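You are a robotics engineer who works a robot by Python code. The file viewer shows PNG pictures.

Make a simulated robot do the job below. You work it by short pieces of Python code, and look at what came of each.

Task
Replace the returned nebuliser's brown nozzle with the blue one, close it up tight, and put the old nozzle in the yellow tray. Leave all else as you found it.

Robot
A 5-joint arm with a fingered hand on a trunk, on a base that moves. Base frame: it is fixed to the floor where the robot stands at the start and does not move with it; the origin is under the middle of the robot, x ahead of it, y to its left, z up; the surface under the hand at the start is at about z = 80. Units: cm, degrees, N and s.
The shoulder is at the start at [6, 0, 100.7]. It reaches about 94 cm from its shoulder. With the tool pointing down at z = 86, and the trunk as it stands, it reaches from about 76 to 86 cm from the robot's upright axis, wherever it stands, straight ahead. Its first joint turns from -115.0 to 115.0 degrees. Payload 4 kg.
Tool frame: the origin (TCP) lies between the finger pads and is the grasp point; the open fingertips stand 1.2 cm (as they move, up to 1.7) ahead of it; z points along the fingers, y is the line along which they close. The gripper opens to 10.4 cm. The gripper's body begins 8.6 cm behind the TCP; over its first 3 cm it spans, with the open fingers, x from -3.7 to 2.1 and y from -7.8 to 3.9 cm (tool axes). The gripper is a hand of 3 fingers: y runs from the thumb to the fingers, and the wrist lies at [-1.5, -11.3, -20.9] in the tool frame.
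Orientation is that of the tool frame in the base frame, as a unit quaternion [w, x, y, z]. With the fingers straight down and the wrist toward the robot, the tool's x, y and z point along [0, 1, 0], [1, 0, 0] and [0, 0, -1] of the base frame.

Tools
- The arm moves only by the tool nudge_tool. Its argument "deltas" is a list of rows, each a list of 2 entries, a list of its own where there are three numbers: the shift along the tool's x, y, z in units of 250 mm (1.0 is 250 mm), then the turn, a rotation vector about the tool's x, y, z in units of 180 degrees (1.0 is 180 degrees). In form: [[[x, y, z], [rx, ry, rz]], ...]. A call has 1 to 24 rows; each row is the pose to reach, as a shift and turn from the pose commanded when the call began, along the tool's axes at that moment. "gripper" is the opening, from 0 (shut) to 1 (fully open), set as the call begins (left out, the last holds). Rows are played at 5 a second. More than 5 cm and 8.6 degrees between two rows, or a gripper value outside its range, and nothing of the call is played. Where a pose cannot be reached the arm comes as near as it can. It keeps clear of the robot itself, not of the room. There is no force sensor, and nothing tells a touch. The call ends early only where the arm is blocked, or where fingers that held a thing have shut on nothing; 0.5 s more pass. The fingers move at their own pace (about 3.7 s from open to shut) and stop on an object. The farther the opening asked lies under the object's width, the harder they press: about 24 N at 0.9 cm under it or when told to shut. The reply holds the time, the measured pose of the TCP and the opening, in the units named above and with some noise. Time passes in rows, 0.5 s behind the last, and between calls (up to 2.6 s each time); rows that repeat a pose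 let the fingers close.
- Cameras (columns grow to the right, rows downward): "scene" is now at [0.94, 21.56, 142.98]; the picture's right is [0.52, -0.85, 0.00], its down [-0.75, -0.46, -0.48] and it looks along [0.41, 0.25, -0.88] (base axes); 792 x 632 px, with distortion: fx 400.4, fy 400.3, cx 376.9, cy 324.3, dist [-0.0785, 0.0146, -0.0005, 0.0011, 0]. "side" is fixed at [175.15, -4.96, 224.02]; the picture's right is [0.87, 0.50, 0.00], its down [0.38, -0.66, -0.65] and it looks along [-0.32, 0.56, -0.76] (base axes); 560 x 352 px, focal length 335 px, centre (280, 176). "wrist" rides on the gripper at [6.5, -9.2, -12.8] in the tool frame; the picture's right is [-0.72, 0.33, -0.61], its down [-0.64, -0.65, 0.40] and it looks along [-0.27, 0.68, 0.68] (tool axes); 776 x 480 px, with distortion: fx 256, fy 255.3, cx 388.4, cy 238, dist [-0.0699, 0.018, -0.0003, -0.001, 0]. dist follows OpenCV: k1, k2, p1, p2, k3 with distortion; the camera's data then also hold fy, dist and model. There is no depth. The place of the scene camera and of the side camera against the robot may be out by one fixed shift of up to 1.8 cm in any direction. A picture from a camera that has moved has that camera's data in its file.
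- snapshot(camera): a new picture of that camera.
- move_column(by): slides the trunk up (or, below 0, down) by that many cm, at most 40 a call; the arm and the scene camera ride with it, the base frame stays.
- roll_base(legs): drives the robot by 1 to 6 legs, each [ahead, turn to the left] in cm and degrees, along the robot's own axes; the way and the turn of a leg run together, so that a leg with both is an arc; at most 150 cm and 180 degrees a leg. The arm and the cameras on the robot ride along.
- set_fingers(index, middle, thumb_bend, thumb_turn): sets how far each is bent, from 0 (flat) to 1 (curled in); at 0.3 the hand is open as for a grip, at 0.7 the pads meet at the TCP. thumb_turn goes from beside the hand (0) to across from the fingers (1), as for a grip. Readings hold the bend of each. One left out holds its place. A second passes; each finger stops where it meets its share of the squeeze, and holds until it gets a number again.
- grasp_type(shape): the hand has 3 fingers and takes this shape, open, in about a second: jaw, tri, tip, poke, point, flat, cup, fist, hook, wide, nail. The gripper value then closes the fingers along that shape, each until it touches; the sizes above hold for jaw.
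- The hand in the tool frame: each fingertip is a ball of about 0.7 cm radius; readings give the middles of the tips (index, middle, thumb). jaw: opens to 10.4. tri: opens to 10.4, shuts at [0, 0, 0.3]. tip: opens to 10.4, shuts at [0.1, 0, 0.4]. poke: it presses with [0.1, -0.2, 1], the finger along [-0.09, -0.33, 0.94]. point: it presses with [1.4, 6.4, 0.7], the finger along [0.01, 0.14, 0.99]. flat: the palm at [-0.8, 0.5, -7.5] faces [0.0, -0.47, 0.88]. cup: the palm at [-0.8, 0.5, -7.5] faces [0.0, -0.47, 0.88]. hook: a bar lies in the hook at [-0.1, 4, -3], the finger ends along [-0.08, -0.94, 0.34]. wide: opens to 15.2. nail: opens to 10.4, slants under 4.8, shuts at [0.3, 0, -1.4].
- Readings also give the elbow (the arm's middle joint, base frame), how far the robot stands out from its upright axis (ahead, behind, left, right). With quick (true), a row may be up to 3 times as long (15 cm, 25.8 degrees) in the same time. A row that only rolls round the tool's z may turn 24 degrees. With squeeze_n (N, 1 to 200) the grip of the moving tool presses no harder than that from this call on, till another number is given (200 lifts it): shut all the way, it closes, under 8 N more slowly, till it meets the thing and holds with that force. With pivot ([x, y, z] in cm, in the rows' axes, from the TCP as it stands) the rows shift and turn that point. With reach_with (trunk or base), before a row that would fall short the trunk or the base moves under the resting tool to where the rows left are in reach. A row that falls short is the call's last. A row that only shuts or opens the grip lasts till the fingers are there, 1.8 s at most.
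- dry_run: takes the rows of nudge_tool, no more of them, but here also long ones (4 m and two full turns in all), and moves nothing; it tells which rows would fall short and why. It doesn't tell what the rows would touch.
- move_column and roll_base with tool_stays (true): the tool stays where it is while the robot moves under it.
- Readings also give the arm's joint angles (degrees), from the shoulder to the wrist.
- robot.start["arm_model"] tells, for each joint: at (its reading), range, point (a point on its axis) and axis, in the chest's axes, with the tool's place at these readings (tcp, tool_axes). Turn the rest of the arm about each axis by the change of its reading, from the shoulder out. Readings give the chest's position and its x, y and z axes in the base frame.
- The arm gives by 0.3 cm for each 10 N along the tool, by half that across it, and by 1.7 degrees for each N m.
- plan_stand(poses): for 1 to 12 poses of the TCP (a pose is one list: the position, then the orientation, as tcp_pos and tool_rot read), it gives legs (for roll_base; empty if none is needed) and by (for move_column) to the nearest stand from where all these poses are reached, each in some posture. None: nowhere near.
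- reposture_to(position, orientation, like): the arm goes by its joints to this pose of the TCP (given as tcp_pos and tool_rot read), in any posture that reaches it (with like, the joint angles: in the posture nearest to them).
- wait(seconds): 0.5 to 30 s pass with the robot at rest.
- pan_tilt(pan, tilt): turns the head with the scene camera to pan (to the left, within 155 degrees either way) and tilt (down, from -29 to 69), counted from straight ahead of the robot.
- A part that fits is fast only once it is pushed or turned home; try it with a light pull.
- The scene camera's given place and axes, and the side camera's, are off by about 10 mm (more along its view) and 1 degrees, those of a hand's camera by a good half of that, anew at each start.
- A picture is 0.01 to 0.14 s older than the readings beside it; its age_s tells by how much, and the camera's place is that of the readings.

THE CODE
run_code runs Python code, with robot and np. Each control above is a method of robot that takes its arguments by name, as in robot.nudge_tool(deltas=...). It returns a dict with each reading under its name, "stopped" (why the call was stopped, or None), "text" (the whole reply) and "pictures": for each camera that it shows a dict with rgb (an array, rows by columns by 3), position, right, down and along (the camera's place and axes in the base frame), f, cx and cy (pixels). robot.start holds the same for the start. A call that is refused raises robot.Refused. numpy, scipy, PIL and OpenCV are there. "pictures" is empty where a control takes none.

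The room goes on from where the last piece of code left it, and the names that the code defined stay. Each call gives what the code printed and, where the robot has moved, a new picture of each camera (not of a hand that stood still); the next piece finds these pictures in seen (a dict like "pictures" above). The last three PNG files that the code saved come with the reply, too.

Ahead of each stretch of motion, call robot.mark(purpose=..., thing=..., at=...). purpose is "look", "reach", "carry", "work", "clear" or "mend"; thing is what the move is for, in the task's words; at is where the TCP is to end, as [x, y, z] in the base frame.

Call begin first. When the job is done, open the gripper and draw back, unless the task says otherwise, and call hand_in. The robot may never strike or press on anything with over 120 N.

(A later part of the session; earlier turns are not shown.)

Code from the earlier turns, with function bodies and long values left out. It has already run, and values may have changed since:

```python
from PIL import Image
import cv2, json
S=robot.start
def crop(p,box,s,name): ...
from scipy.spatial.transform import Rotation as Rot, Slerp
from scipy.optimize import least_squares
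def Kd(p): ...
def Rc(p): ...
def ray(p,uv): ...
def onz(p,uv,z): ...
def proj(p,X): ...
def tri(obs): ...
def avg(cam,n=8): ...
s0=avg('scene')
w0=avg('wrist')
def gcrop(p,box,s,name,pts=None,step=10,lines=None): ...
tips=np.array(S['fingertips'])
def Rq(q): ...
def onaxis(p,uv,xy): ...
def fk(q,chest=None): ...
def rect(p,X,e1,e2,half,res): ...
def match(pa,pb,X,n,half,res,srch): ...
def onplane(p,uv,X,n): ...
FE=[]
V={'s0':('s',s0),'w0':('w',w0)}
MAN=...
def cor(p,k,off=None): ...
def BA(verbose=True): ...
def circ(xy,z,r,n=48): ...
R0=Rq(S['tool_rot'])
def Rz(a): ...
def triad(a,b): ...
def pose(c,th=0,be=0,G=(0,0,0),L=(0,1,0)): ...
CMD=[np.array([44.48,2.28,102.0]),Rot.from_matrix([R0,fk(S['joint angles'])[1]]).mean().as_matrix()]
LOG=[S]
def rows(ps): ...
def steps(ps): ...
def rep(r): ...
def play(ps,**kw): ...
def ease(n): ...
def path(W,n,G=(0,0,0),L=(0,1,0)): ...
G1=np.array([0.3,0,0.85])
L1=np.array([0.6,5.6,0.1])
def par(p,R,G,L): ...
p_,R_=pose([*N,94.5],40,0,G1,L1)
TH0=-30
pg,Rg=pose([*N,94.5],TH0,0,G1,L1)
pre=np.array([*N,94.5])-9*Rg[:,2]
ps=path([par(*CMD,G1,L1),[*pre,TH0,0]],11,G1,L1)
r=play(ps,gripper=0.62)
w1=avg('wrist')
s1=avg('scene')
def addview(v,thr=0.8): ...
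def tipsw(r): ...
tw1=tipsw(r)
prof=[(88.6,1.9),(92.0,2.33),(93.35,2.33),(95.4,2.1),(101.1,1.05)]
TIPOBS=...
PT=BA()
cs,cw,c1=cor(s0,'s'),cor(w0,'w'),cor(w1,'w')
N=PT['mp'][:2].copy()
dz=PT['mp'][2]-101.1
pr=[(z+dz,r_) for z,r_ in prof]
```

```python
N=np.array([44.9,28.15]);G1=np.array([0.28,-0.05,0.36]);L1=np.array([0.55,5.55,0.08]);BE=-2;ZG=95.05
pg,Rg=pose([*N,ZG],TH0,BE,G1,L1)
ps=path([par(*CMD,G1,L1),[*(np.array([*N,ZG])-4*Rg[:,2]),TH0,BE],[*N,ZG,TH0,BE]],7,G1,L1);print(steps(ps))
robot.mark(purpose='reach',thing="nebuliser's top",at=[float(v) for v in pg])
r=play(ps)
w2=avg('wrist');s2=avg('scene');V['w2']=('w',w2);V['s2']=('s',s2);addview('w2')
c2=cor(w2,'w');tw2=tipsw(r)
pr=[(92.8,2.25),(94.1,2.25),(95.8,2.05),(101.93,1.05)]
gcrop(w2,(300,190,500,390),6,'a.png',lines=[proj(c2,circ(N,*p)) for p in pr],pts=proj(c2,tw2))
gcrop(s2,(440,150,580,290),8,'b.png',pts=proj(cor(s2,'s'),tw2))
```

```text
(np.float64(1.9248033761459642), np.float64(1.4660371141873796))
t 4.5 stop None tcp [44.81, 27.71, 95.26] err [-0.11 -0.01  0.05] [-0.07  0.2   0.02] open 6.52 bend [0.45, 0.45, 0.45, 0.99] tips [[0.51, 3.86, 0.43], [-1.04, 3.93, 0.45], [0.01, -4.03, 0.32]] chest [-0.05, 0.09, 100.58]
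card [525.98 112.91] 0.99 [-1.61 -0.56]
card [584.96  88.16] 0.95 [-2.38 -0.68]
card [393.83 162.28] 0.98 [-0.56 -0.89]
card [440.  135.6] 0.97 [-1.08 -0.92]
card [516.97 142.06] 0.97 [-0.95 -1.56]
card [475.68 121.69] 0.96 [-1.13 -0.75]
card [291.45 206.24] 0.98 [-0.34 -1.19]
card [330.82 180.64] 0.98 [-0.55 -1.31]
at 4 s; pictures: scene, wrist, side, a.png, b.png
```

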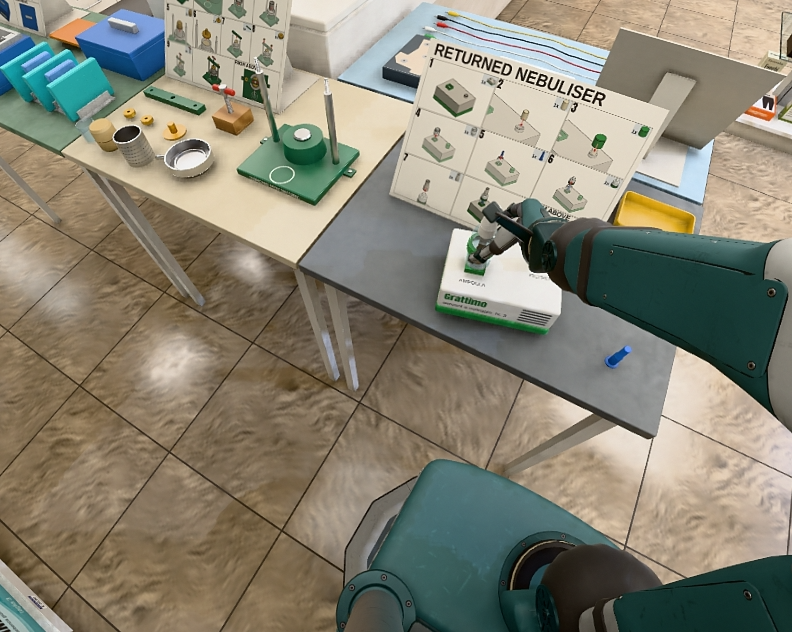

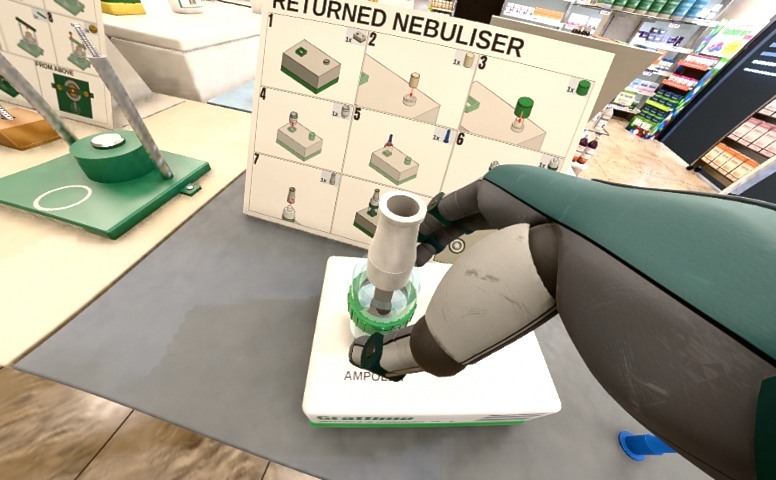

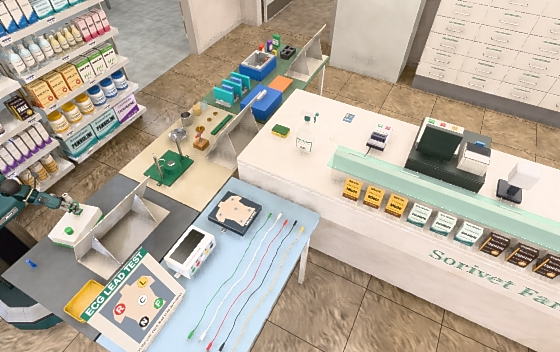

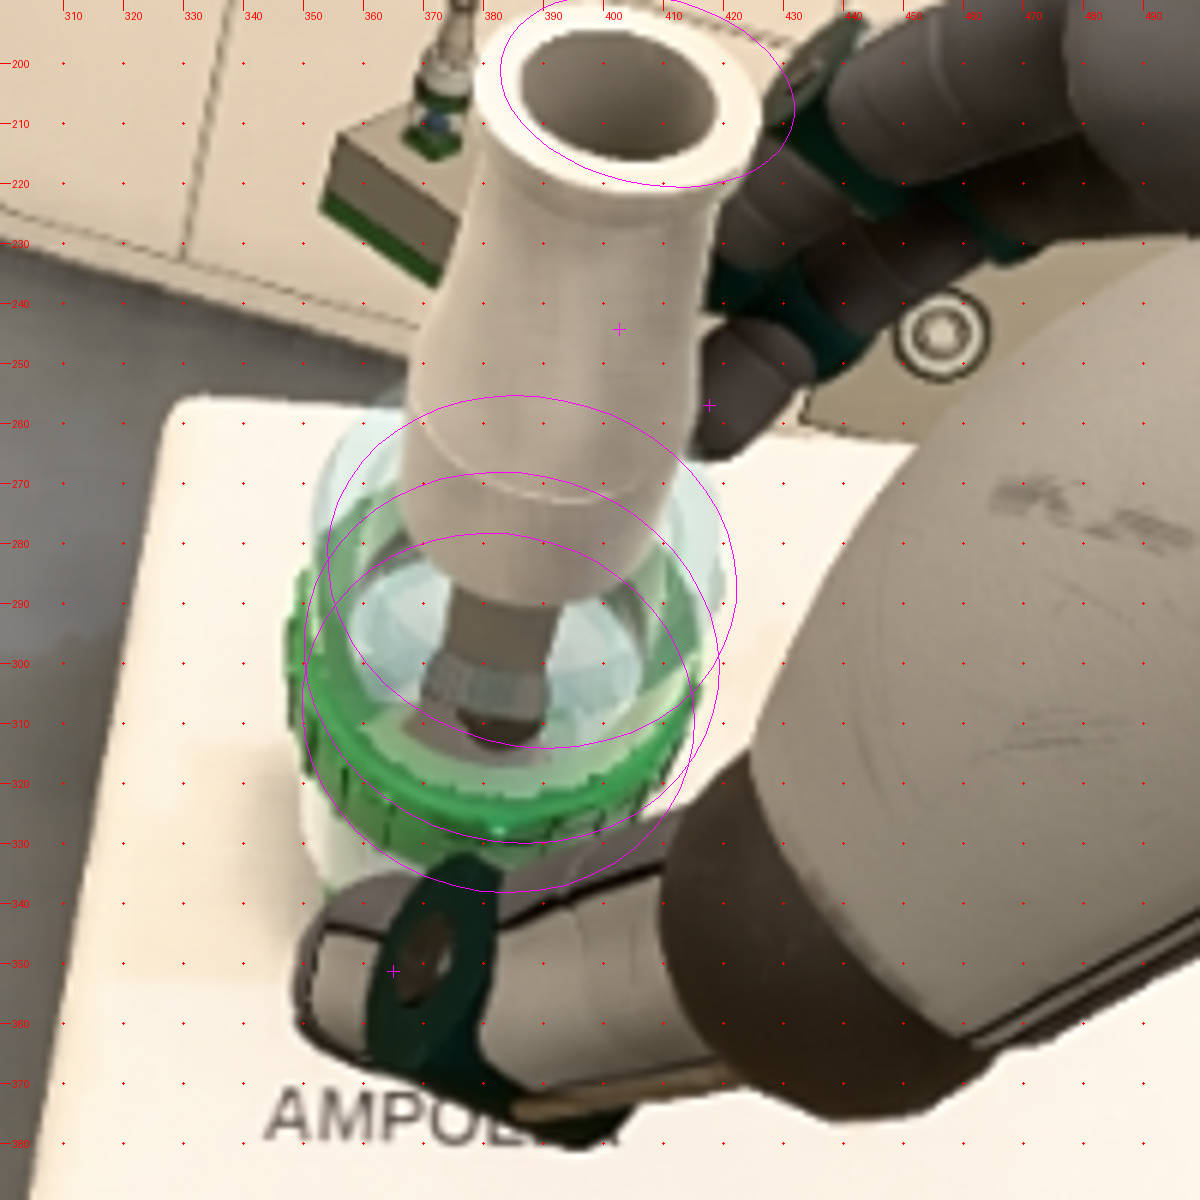

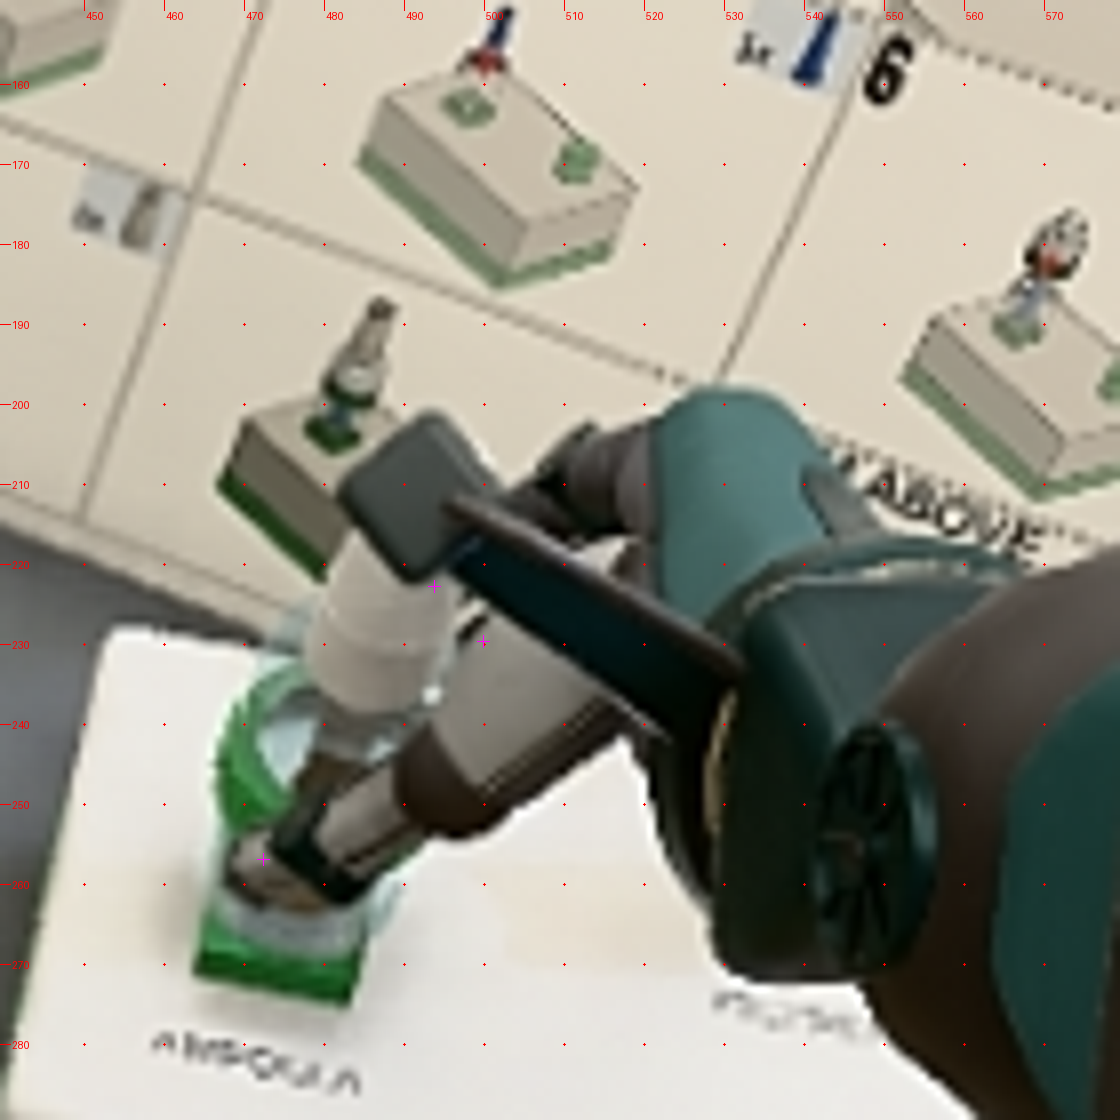

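```python
S['cmd']=(np.array([44.48,2.28,102.0]),Rot.from_matrix([R0,fk(S['joint angles'])[1]]).mean().as_matrix())
for rr,w in zip(LOG,(w0,w1,w2)):
    p,R=rr['cmd'];print(R.T@(w['position']-p),(Rc(w)@R).round(3).tolist())
from scipy.ndimage import map_coordinates, gaussian_filter
def edges(c,P3,chan,sign,rng=4,minG=4):
    # P3: closed polyline; finds the strongest edge of the given sign along the outward normal
    im=c['rgb'].astype(float);I={'lum':im.mean(2),'green':im[...,1]-(im[...,0]+im[...,2])/2,'blue':im[...,2]-im[...,0],'red':im[...,0]}[chan]
    uv=proj(c,P3);t=np.gradient(uv,axis=0);n=np.c_[t[:,1],-t[:,0]];n/=np.linalg.norm(n,axis=1)[:,None]
    if np.mean(np.sum(n*(uv-uv.mean(0)),1))<0:n=-n
    s=np.arange(-rng,rng+.01,.1);out=[]
    for i,(a,b) in enumerate(zip(uv,n)):
        q=a+s[:,None]*b;v=map_coordinates(I,[q[:,1],q[:,0]],order=1);g=sign*gaussian_filter(np.gradient(v,s),6)
        k=g.argmax()
        if 2<k<len(s)-3 and g[k]>minG: out.append(q[k])
    return np.array(out)
def fitcirc(c,E,X0,r=None,z=None):
    def res(x):
        zz=x[2] if z is None else z; rr=r if r is not None else x[2]
        o=c['position'];P=o+D*((zz-o[2])/D[:,2])[:,None]
        return (np.linalg.norm(P[:,:2]-x[:2],axis=1)-rr)/0.02
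    D=np.array([ray(c,e)[1] for e in E])
    s=least_squares(res,[X0[0],X0[1],X0[2] if z is None else 1.],loss='soft_l1');return s.x,np.median(abs(s.fun))*.02
for v,uv in(('w2',(402.5,205.3)),('w1',(317.3,286.6)),('s0',(493.7,208))):
    c=cor(V[v][1],V[v][0]);X=onz(c,uv,101.93);E=edges(c,circ(X,101.93,.7),'lum',1,2.5)
    x,e=fitcirc(c,E,X,z=101.93);MAN['mp'][v]=proj(c,[x[0],x[1],101.93])[0];print(v,x.round(3).tolist(),e,MAN['mp'][v])
MAN['blueflange']['w2']=(633,445)
gcrop(w2,(605,415,690,470),10,'a.png',pts=[(633,445)])
PT=BA()
```

```text
[  6.46  -9.17 -13.08] [[-0.719, 0.329, -0.612], [-0.642, -0.652, 0.404], [-0.266, 0.683, 0.68]]
[  6.51  -9.2  -13.05] [[-0.719, 0.326, -0.614], [-0.64, -0.655, 0.402], [-0.271, 0.682, 0.68]]
[  6.6   -9.26 -13.06] [[-0.719, 0.326, -0.613], [-0.64, -0.655, 0.402], [-0.271, 0.681, 0.68]]
w2 [44.71, 28.324, 0.697] 0.003710922269781869 [402.57 204.99]
w1 [44.824, 28.116, 0.714] 0.006115095679186888 [317.43 286.38]
s0 [44.81, 28.126, 0.7] 0.013120042733859805 [493.74 208.04]
{'s': array([ 1.53, -0.43, -0.92, -0.82, -1.  ,  0.52]), 'w': array([-0.39,  0.18,  1.14, -0.12, -1.03,  0.06])} [0.21 0.28 0.22 0.2  0.21 0.13 0.08 0.09 0.15 0.18 0.19 0.08] rms 0.8144104448077034
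filter [51.19 18.87 90.99]
bluetop [44.79  0.39 85.67]
sock [43.69 26.28 88.41]
tabc [35.86 -9.93 79.78]
blueflange [44.83  0.38 80.28]
sockL [42.79 29.5  88.21]
mp [ 44.9   28.36 101.81]
tabL [33.76 59.72 79.71]
tips [ 1.15 -0.64  0.33 -0.86  2.75 -1.38 -0.89 -0.96  0.87  0.71  0.55  0.79  1.54  1.16  0.43 -0.24  3.31 -0.32  0.31  2.36  0.47  0.61]
at 4 s; pictures: a.png
```

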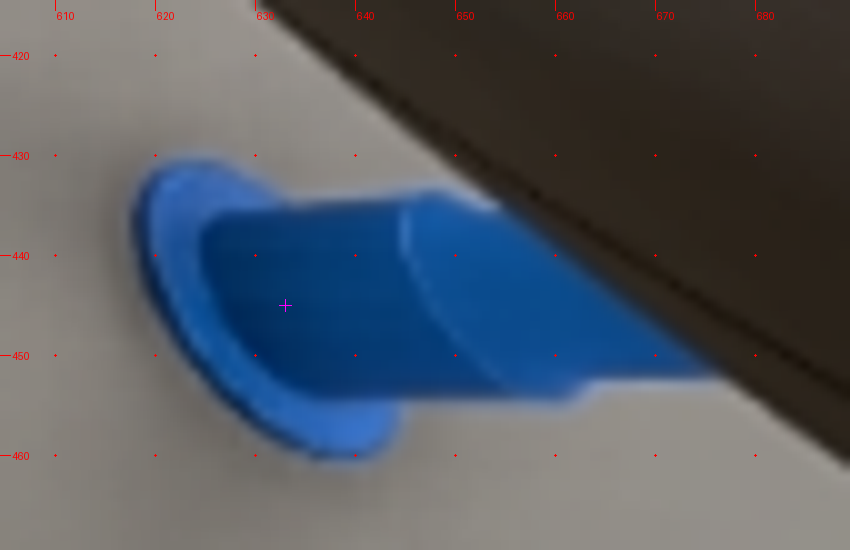

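```python
c2=cor(w2,'w')
N=np.array([44.95,28.35])
pr=[(92.9,2.25),(94.15,2.25),(95.8,2.05),(101.81,1.05)]
gcrop(w2,(330,180,450,350),6,'a.png',lines=[proj(c2,circ(N,*p)) for p in pr])
ZG=95.1
r=play([pose([*N,ZG],TH0,BE,G1,L1)],squeeze_n=18)
def fing(**kw):
    r=robot.set_fingers(**kw);r['cmd']=tuple(CMD);LOG.append(r);rep(r);return r
r=fing(index=0.62,thumb_bend=0.62)
print(r['text'])
w3=avg('wrist');s3=avg('scene')
gcrop(w3,(330,180,450,370),6,'b.png',lines=[proj(cor(w3,'w'),circ(N,*p)) for p in pr[-1:]])
gcrop(s3,(440,190,540,290),8,'c.png')
```

```text
t 5.2 stop None tcp [44.97, 28.09, 95.34] err [-0.    0.17  0.08] [ 0.07  0.37 -0.18] open 6.52 bend [0.45, 0.45, 0.45, 0.99] tips [[0.51, 3.86, 0.43], [-1.04, 3.93, 0.45], [0.01, -4.03, 0.32]] chest [-0.04, 0.09, 100.58]
t 6.5 stop None tcp [44.66, 27.88, 95.37] err [-0.31 -0.04  0.11] [ 0.09  0.35 -0.11] open 3.61 bend [0.54, 0.45, 0.63, 1.0] tips [[0.62, 2.71, 0.51], [-1.04, 3.93, 0.45], [0.06, -2.4, 0.51]] chest [-0.09, 0.07, 100.58]
clock: 6.5
tcp_pos: [44.66, 27.88, 95.37]
tool_rot: [-0.192, 0.704, 0.654, 0.198]
opening: 3.61
shape: fingers
bend: [0.54, 0.45, 0.63, 1.0]
fingertips: [[0.62, 2.71, 0.51], [-1.04, 3.93, 0.45], [0.06, -2.4, 0.51]]
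joint angles: [-31.5, -0.3, 0.0, 134.9, 0.0, -1.3, 46.6]
elbow: [9.2, 1.75, 134.55]
trunk travel left (down, up): [-52.0, 47.0]
robot x, y, heading: [0.14, -0.04, -0.2]
stands out: [51.6, 28.6, 32.6, 32.6]
chest position: [-0.09, 0.07, 100.58]
chest axes: [[1.0, 0.0, 0.0005], [0.0, 1.0, 0.0001], [-0.0005, -0.0001, 1.0]]
head pan, tilt: [31.6, 61.1]
at 6 s; pictures: scene, wrist, side, a.png, b.png, c.png
```

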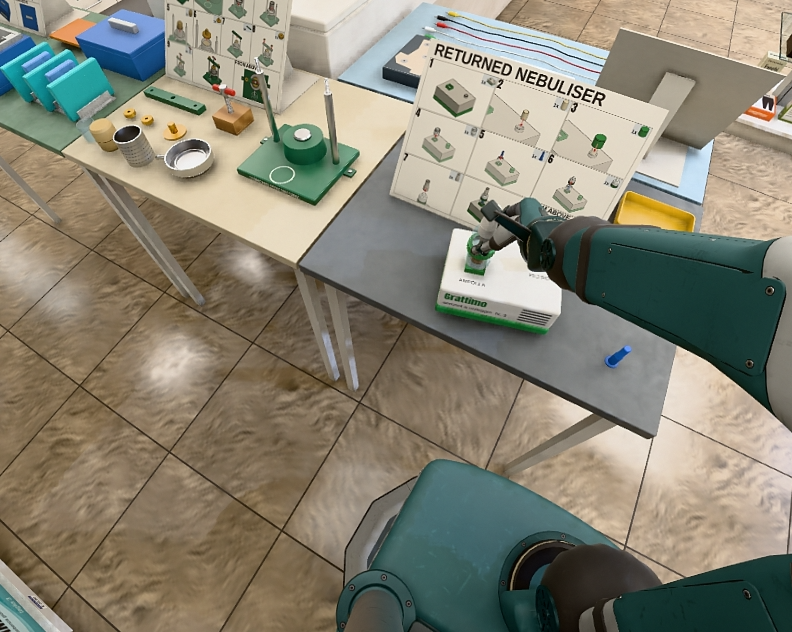

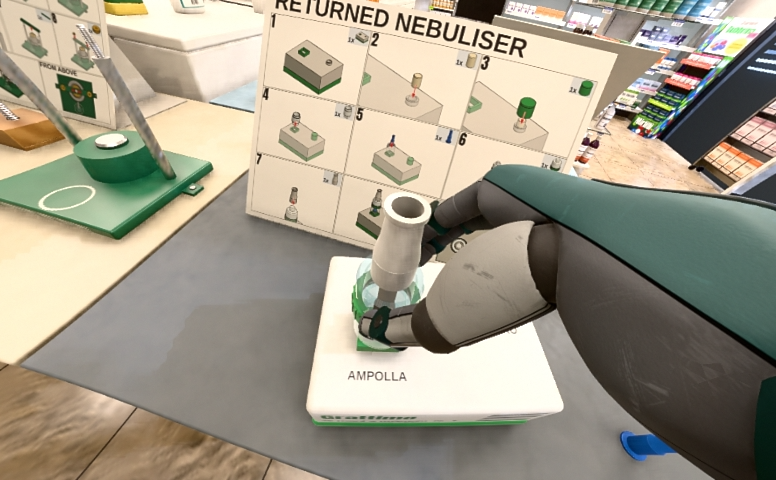

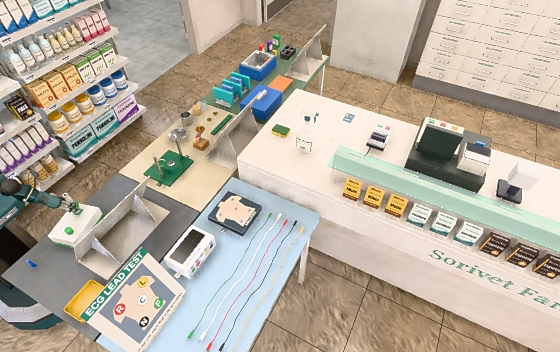

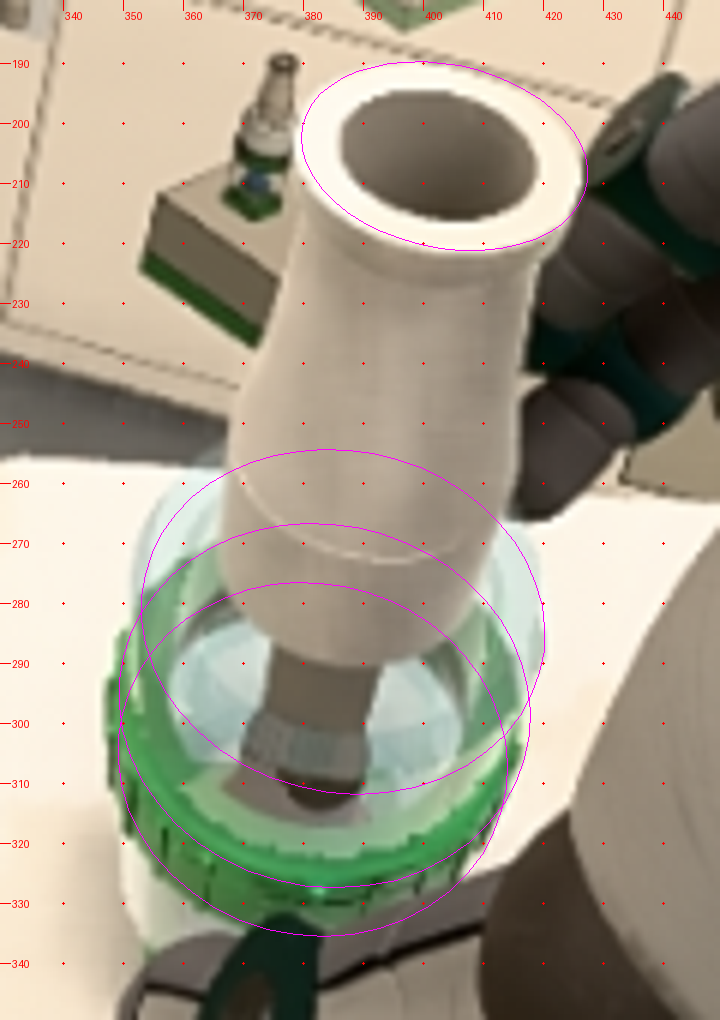

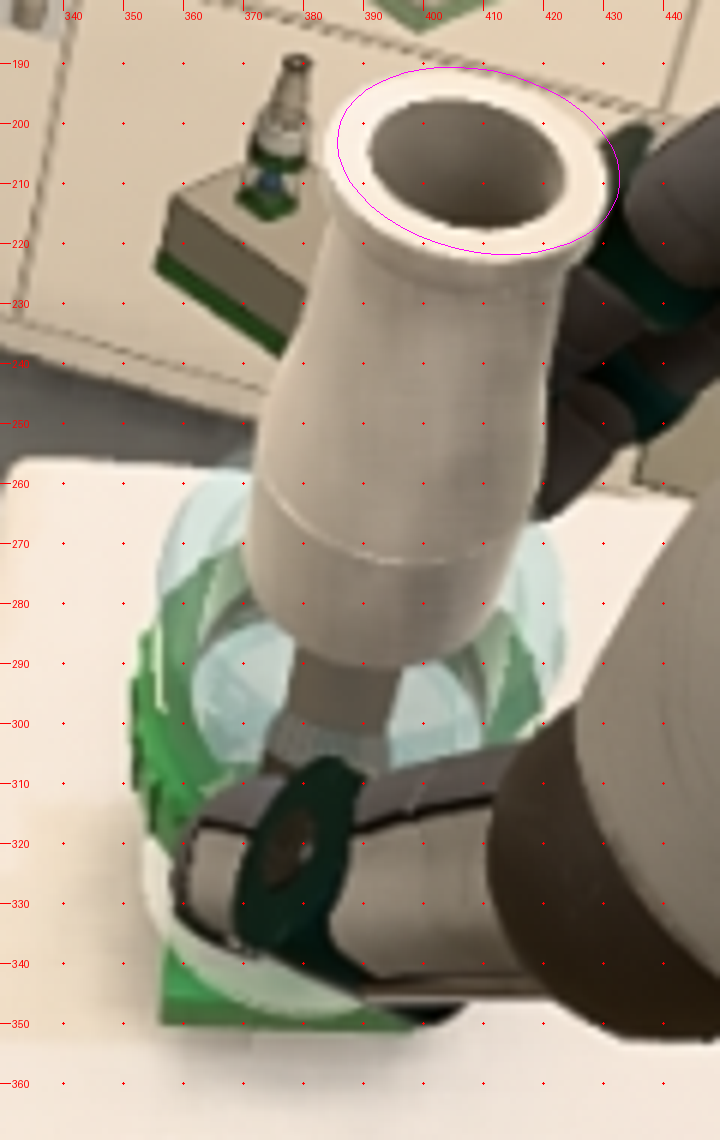

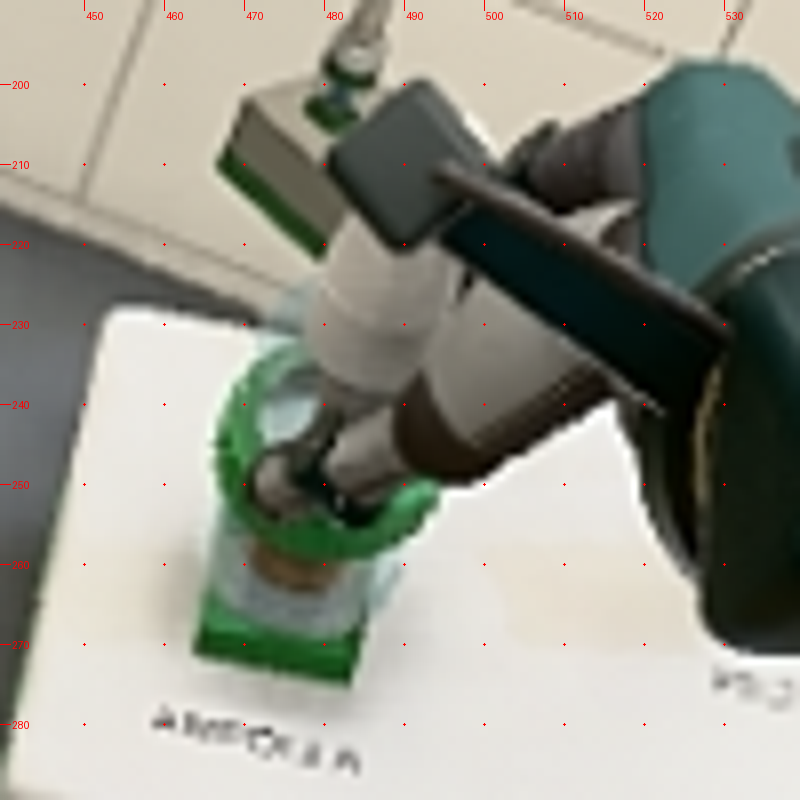

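```python
G1=np.array([0.33,0.17,0.48]);L1=np.array([0.56,5.11,0.0]);ZG=95.05
def arc(t0,t1,n,z0=None,z1=None):
    z0=ZG if z0 is None else z0;z1=z0 if z1 is None else z1
    return [pose([*N,z0+(z1-z0)*s],t0+(t1-t0)*s,BE,G1,L1) for s in ease(n)]
ps=arc(-30,-8,6);print(steps(ps))
robot.mark(purpose='work',thing="nebuliser's top",at=[float(v) for v in ps[-1][0]])
r=play(ps);print(r['chest axes'])
w4=avg('wrist');s4=avg('scene')
def unwrap(c,xy,r=2.27,z0=92.3,z1=95.3,a0=90,a1=330):
    A,Z=np.meshgrid(np.radians(np.arange(a0,a1,.2)),np.arange(z1,z0,-.02))
    uv=proj(c,np.c_[xy[0]+r*np.cos(A.ravel()),xy[1]+r*np.sin(A.ravel()),Z.ravel()]).astype(np.float32).reshape(*A.shape,2)
    im=cv2.remap(c['rgb'],uv[...,0],uv[...,1],cv2.INTER_CUBIC)
    for a in range(a0,a1,15): im[-8:,int((a-a0)*5)]=(255,0,0)
    return im
Image.fromarray(np.vstack([unwrap(cor(w,'w'),N+[.1,0]) for w in(w0,w1,w2,w3,w4)])).save('a.png')
gcrop(w4,(330,160,500,370),6,'b.png',lines=[proj(cor(w4,'w'),circ(N,*p)) for p in pr[-1:]])
gcrop(s4,(430,190,540,300),8,'c.png')
```

```text
(np.float64(0.23195313541296378), np.float64(7.653676166805055))
t 8.0 stop None tcp [44.89, 27.71, 95.56] err [-0.03 -0.19  0.11] [-0.04  0.24 -0.3 ] open 3.61 bend [0.54, 0.45, 0.64, 0.98] tips [[0.62, 2.71, 0.51], [-1.04, 3.93, 0.45], [0.6, -2.38, 0.46]] chest [-0.05, 0.09, 100.59]
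[[1.0, 0.0001, 0.0001], [-0.0001, 1.0, -0.0001], [-0.0001, 0.0001, 1.0]]
at 8 s; pictures: scene, wrist, side, a.png, b.png, c.png
```

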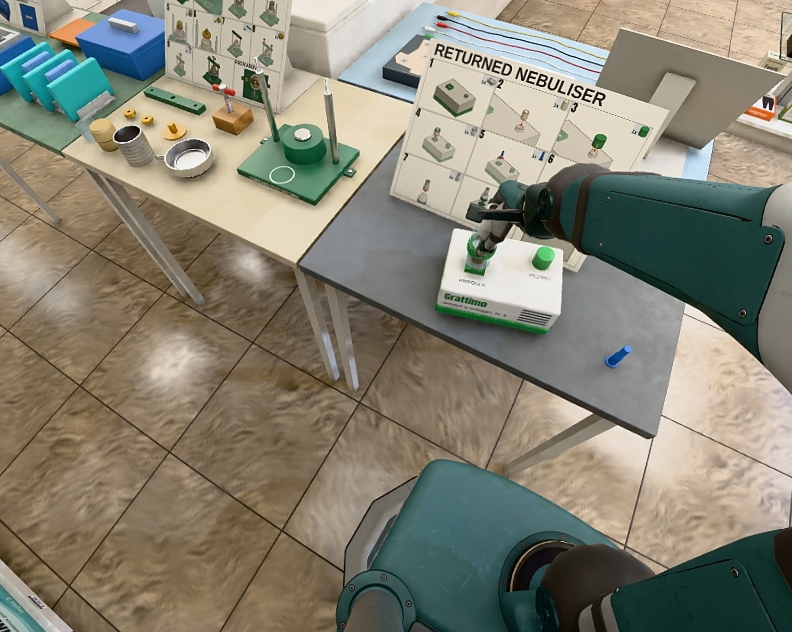

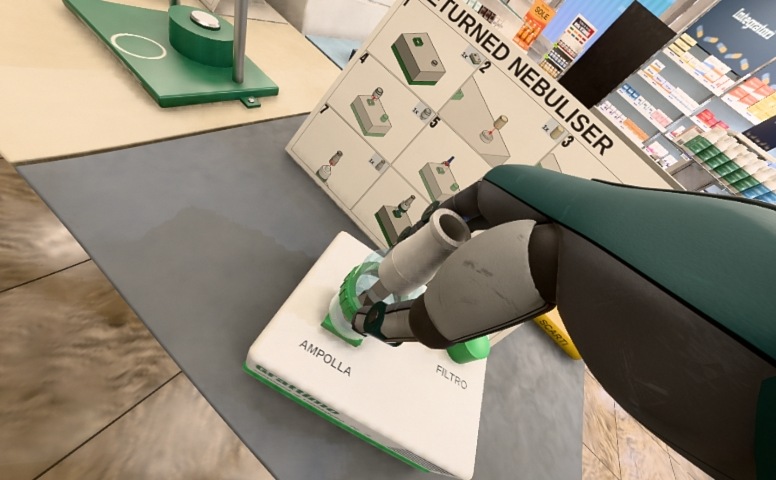

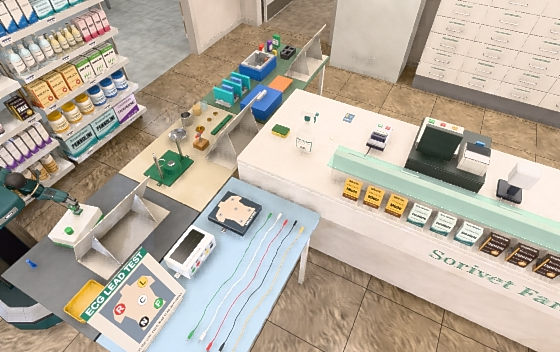

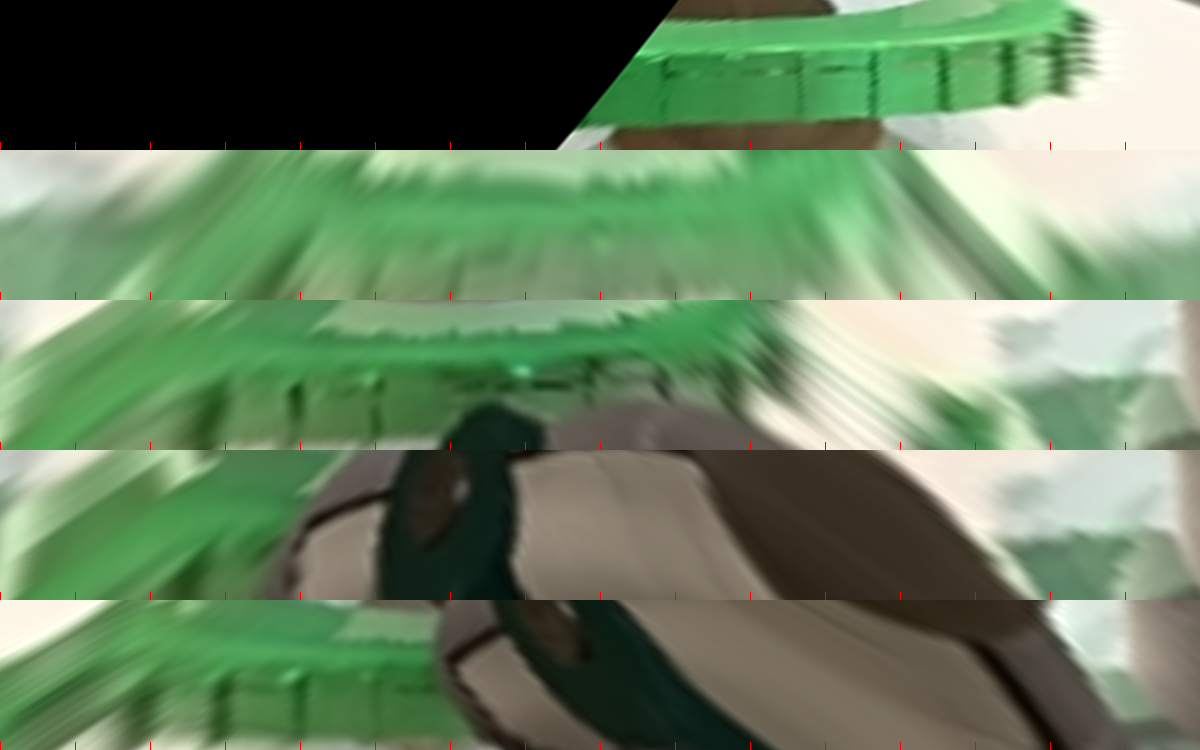

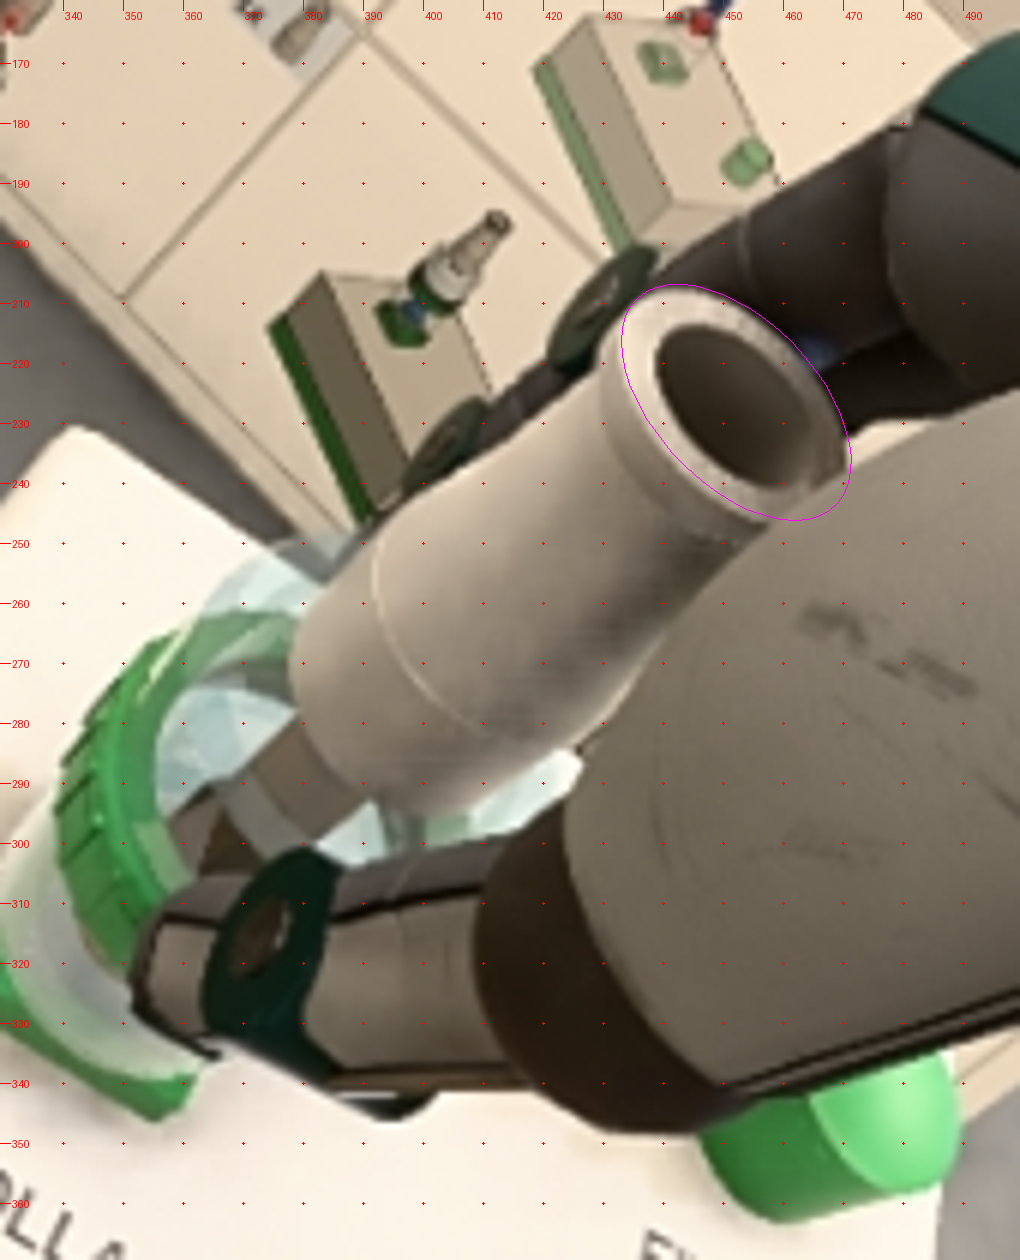

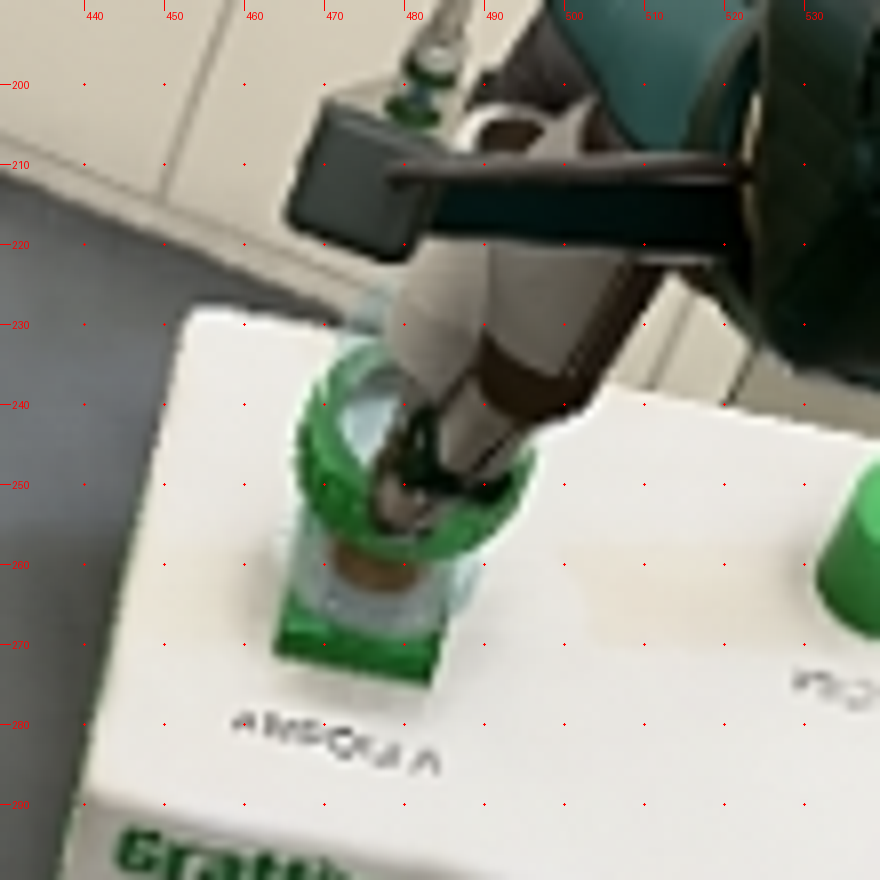

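```python
ps=arc(-8,11,6);print(steps(ps))
r=play(ps);print(r['chest axes'],r['joint angles'])
w5=avg('wrist');s5=avg('scene')
Image.fromarray(np.vstack([unwrap(cor(w,'w'),N+[.1,0]) for w in(w2,w4,w5)])).save('a.png')
gcrop(w5,(310,180,500,370),6,'b.png',lines=[proj(cor(w5,'w'),circ(N,*p)) for p in pr[-1:]])
gcrop(s5,(430,190,540,300),8,'c.png')
```

```text
(np.float64(0.039604989048547784), np.float64(6.28798445023404))
t 9.4 stop None tcp [44.71, 28.14, 95.59] err [-0.28  0.14  0.05] [ 0.17  0.05 -0.08] open 3.61 bend [0.54, 0.45, 0.64, 1.0] tips [[0.62, 2.71, 0.51], [-1.04, 3.93, 0.45], [0.1, -2.44, 0.47]] chest [-0.09, 0.06, 100.59]
[[1.0, 0.0, 0.0005], [0.0, 1.0, 0.0002], [-0.0005, -0.0002, 1.0]] [-34.4, 2.4, 0.0, 124.6, 0.0, 13.3, -5.7]
at 9 s; pictures: scene, wrist, side, a.png, b.png, c.png
```

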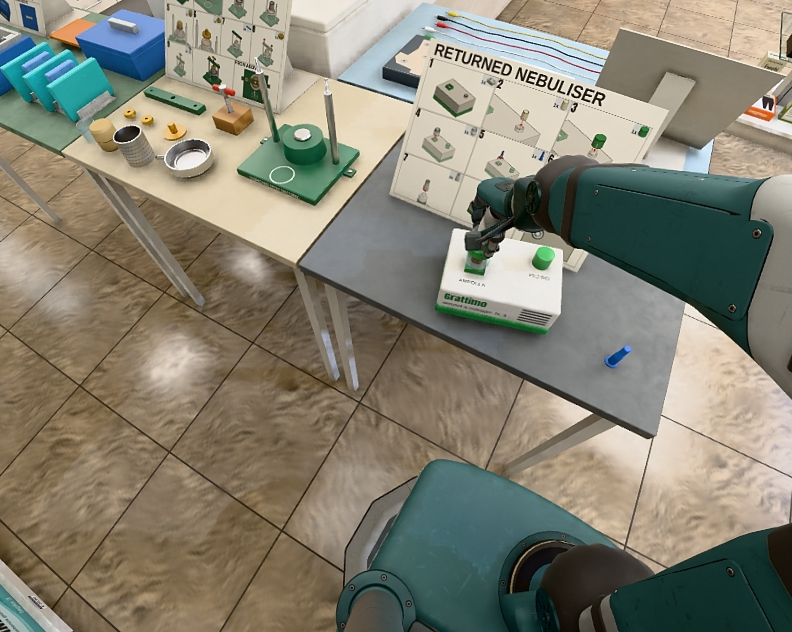

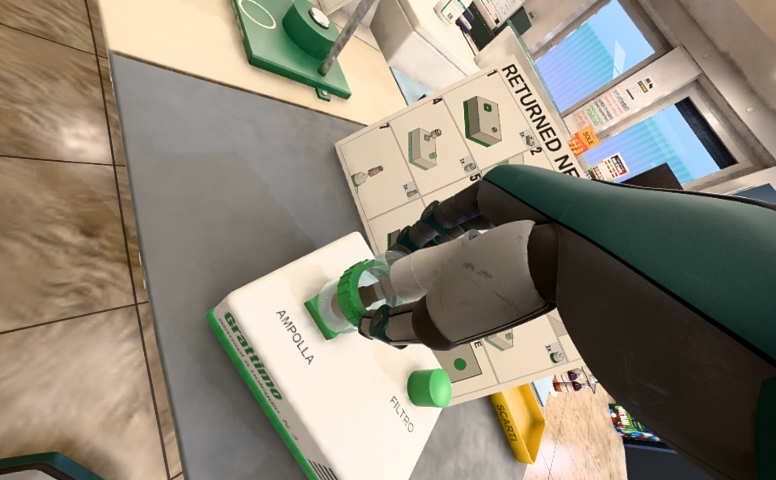

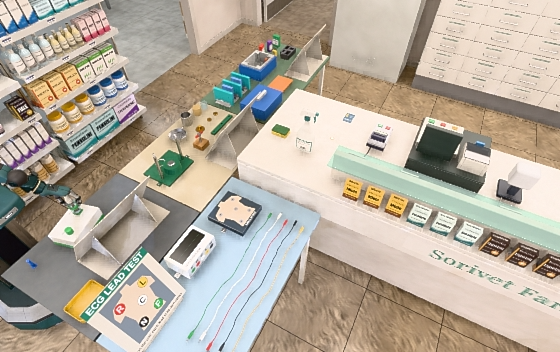

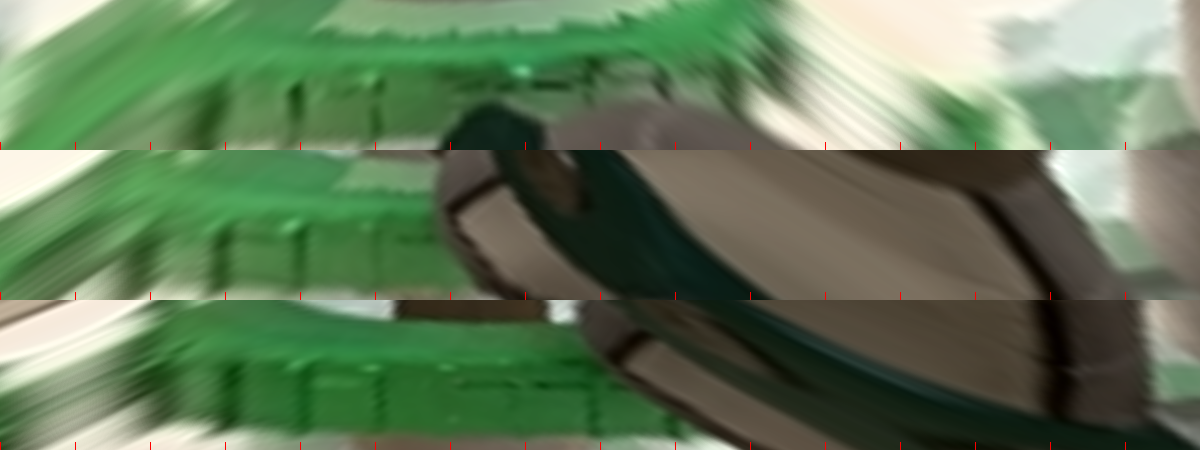

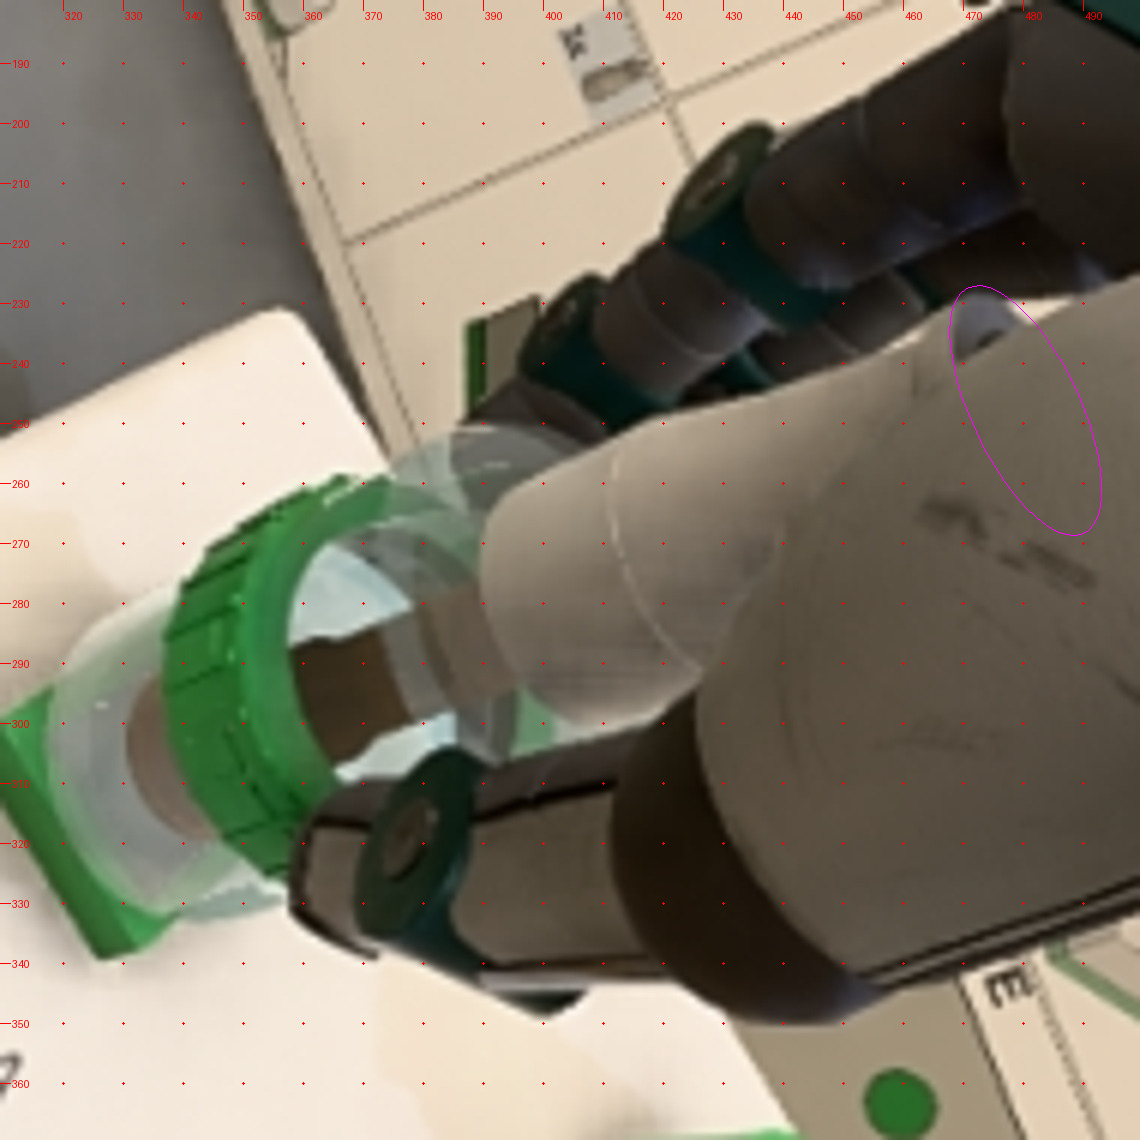

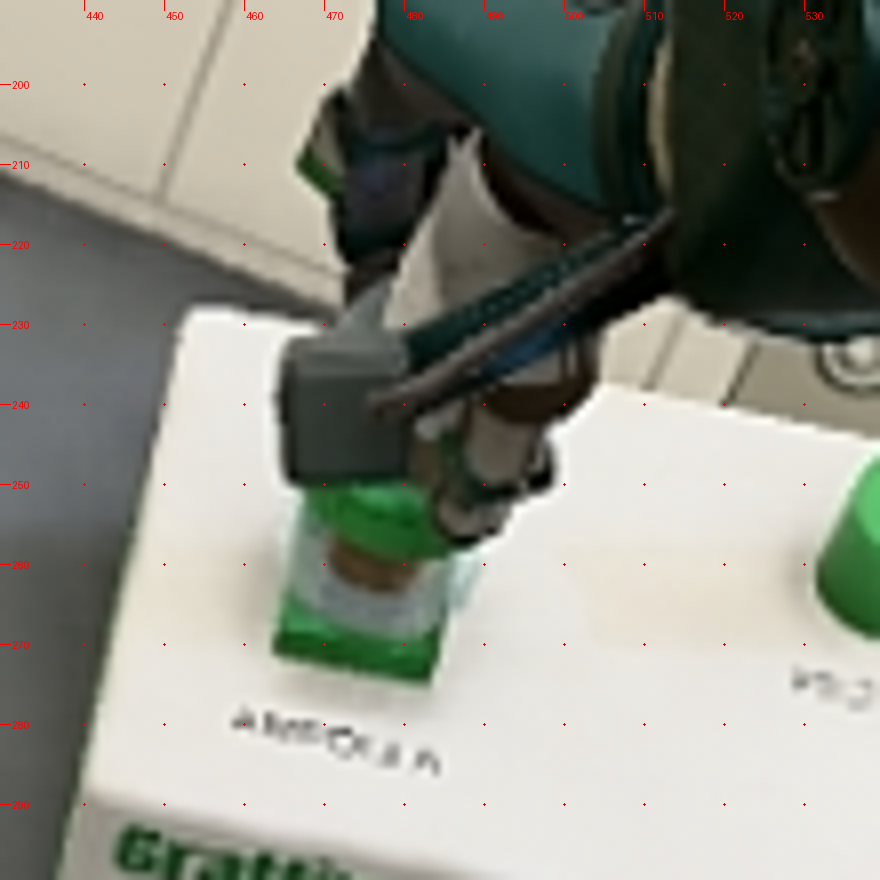

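```python
MT=np.array([6.53,-9.21,-13.06]);MR=Rot.from_matrix([Rc(w)@rr['cmd'][1] for rr,w in zip(LOG[:3],(w0,w1,w2))]).mean().as_matrix()
def hand(w):
    U,_,Vt=np.linalg.svd(Rc(w).T@MR);R=U@Vt;return w['position']-R@MT,R
def intool(w,uv,x):
    p,R=hand(w);return R.T@(onplane(cor(w,'w'),uv,p+R[:,0]*x,R[:,0])-p)
for n,uv,x in [('tip',(395,256),.62),('DIP',(410,239),.7),('PIP',(439,219),.9),('prox',(480,200),1.1),('tMCP',(442,317),.25),('tmid',(490,275),.5),('tIP',(385,327),.1)]:
    print(n,intool(w5,uv,x))
for w,rr in((w3,LOG[4]),(w4,LOG[5]),(w5,LOG[6])):
    p,R=hand(w);print(p-rr['cmd'][0],np.degrees(Rot.from_matrix(R@rr['cmd'][1].T).as_rotvec()),'mp',R.T@(np.array([*N,101.8])-p),'tips',(p+np.array(rr['fingertips'])@R.T)[[0,2]].round(2).tolist())
V['w4']=('w',w4);V['w5']=('w',w5);addview('w4');addview('w5')
MAN['filter']['w5']=(440,388);MAN['tabL']['w5']=(110.5,53);MAN['tabL']['w4']=(16,165)
gcrop(w5,(290,280,470,420),6,'a.png',pts=proj(cor(w5,'w'),[PT['filter'],PT['sock'],PT['sockL']]))
gcrop(w5,(380,150,600,370),5,'b.png')
gcrop(robot.snapshot(camera='side')['pictures']['side'],(20,150,120,240),10,'c.png')
```

```text
tip [0.62 2.76 0.68]
DIP [ 0.7   3.73 -0.59]
PIP [ 0.9   3.6  -3.55]
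prox [ 1.1   2.51 -6.8 ]
tMCP [ 0.25 -3.24 -5.03]
tmid [ 0.5  -2.14 -7.31]
tIP [ 0.1  -2.83 -0.78]
[-0.28  0.1   0.05] [ 0.14  0.3  -0.1 ] mp [ 3.74  0.17 -5.32] tips [[47.45, 28.63, 95.18], [42.32, 28.51, 94.93]]
[ 0.07 -0.12  0.02] [ 0.1  -0.01 -0.29] mp [ 1.77  0.24 -6.09] tips [[47.34, 29.3, 95.14], [42.51, 27.68, 95.11]]
[-0.03 -0.02  0.08] [ 0.24 -0.13 -0.02] mp [-0.1   0.52 -6.17] tips [[46.71, 30.15, 95.2], [43.04, 26.51, 95.03]]
card [441.39 181.52] 0.97 [-0.18  0.8 ]
card [330.14 167.49] 0.98 [0.4  0.45]
card [377.51 165.68] 0.98 [0.26 0.74]
box [325.65 360.  ] 0.85 [ 0.11 -0.53]
card [547.8  349.62] 0.97 [-0.98  0.69]
card [457.93 363.52] 0.95 [-0.38  0.81]
card [366.36 176.53] 0.98 [0.04 1.39]
card [409.15 192.72] 0.99 [-0.19  1.53]
box [294.18 338.31] 0.85 [0.49 0.89]
at 9 s; pictures: a.png, b.png, c.png
```

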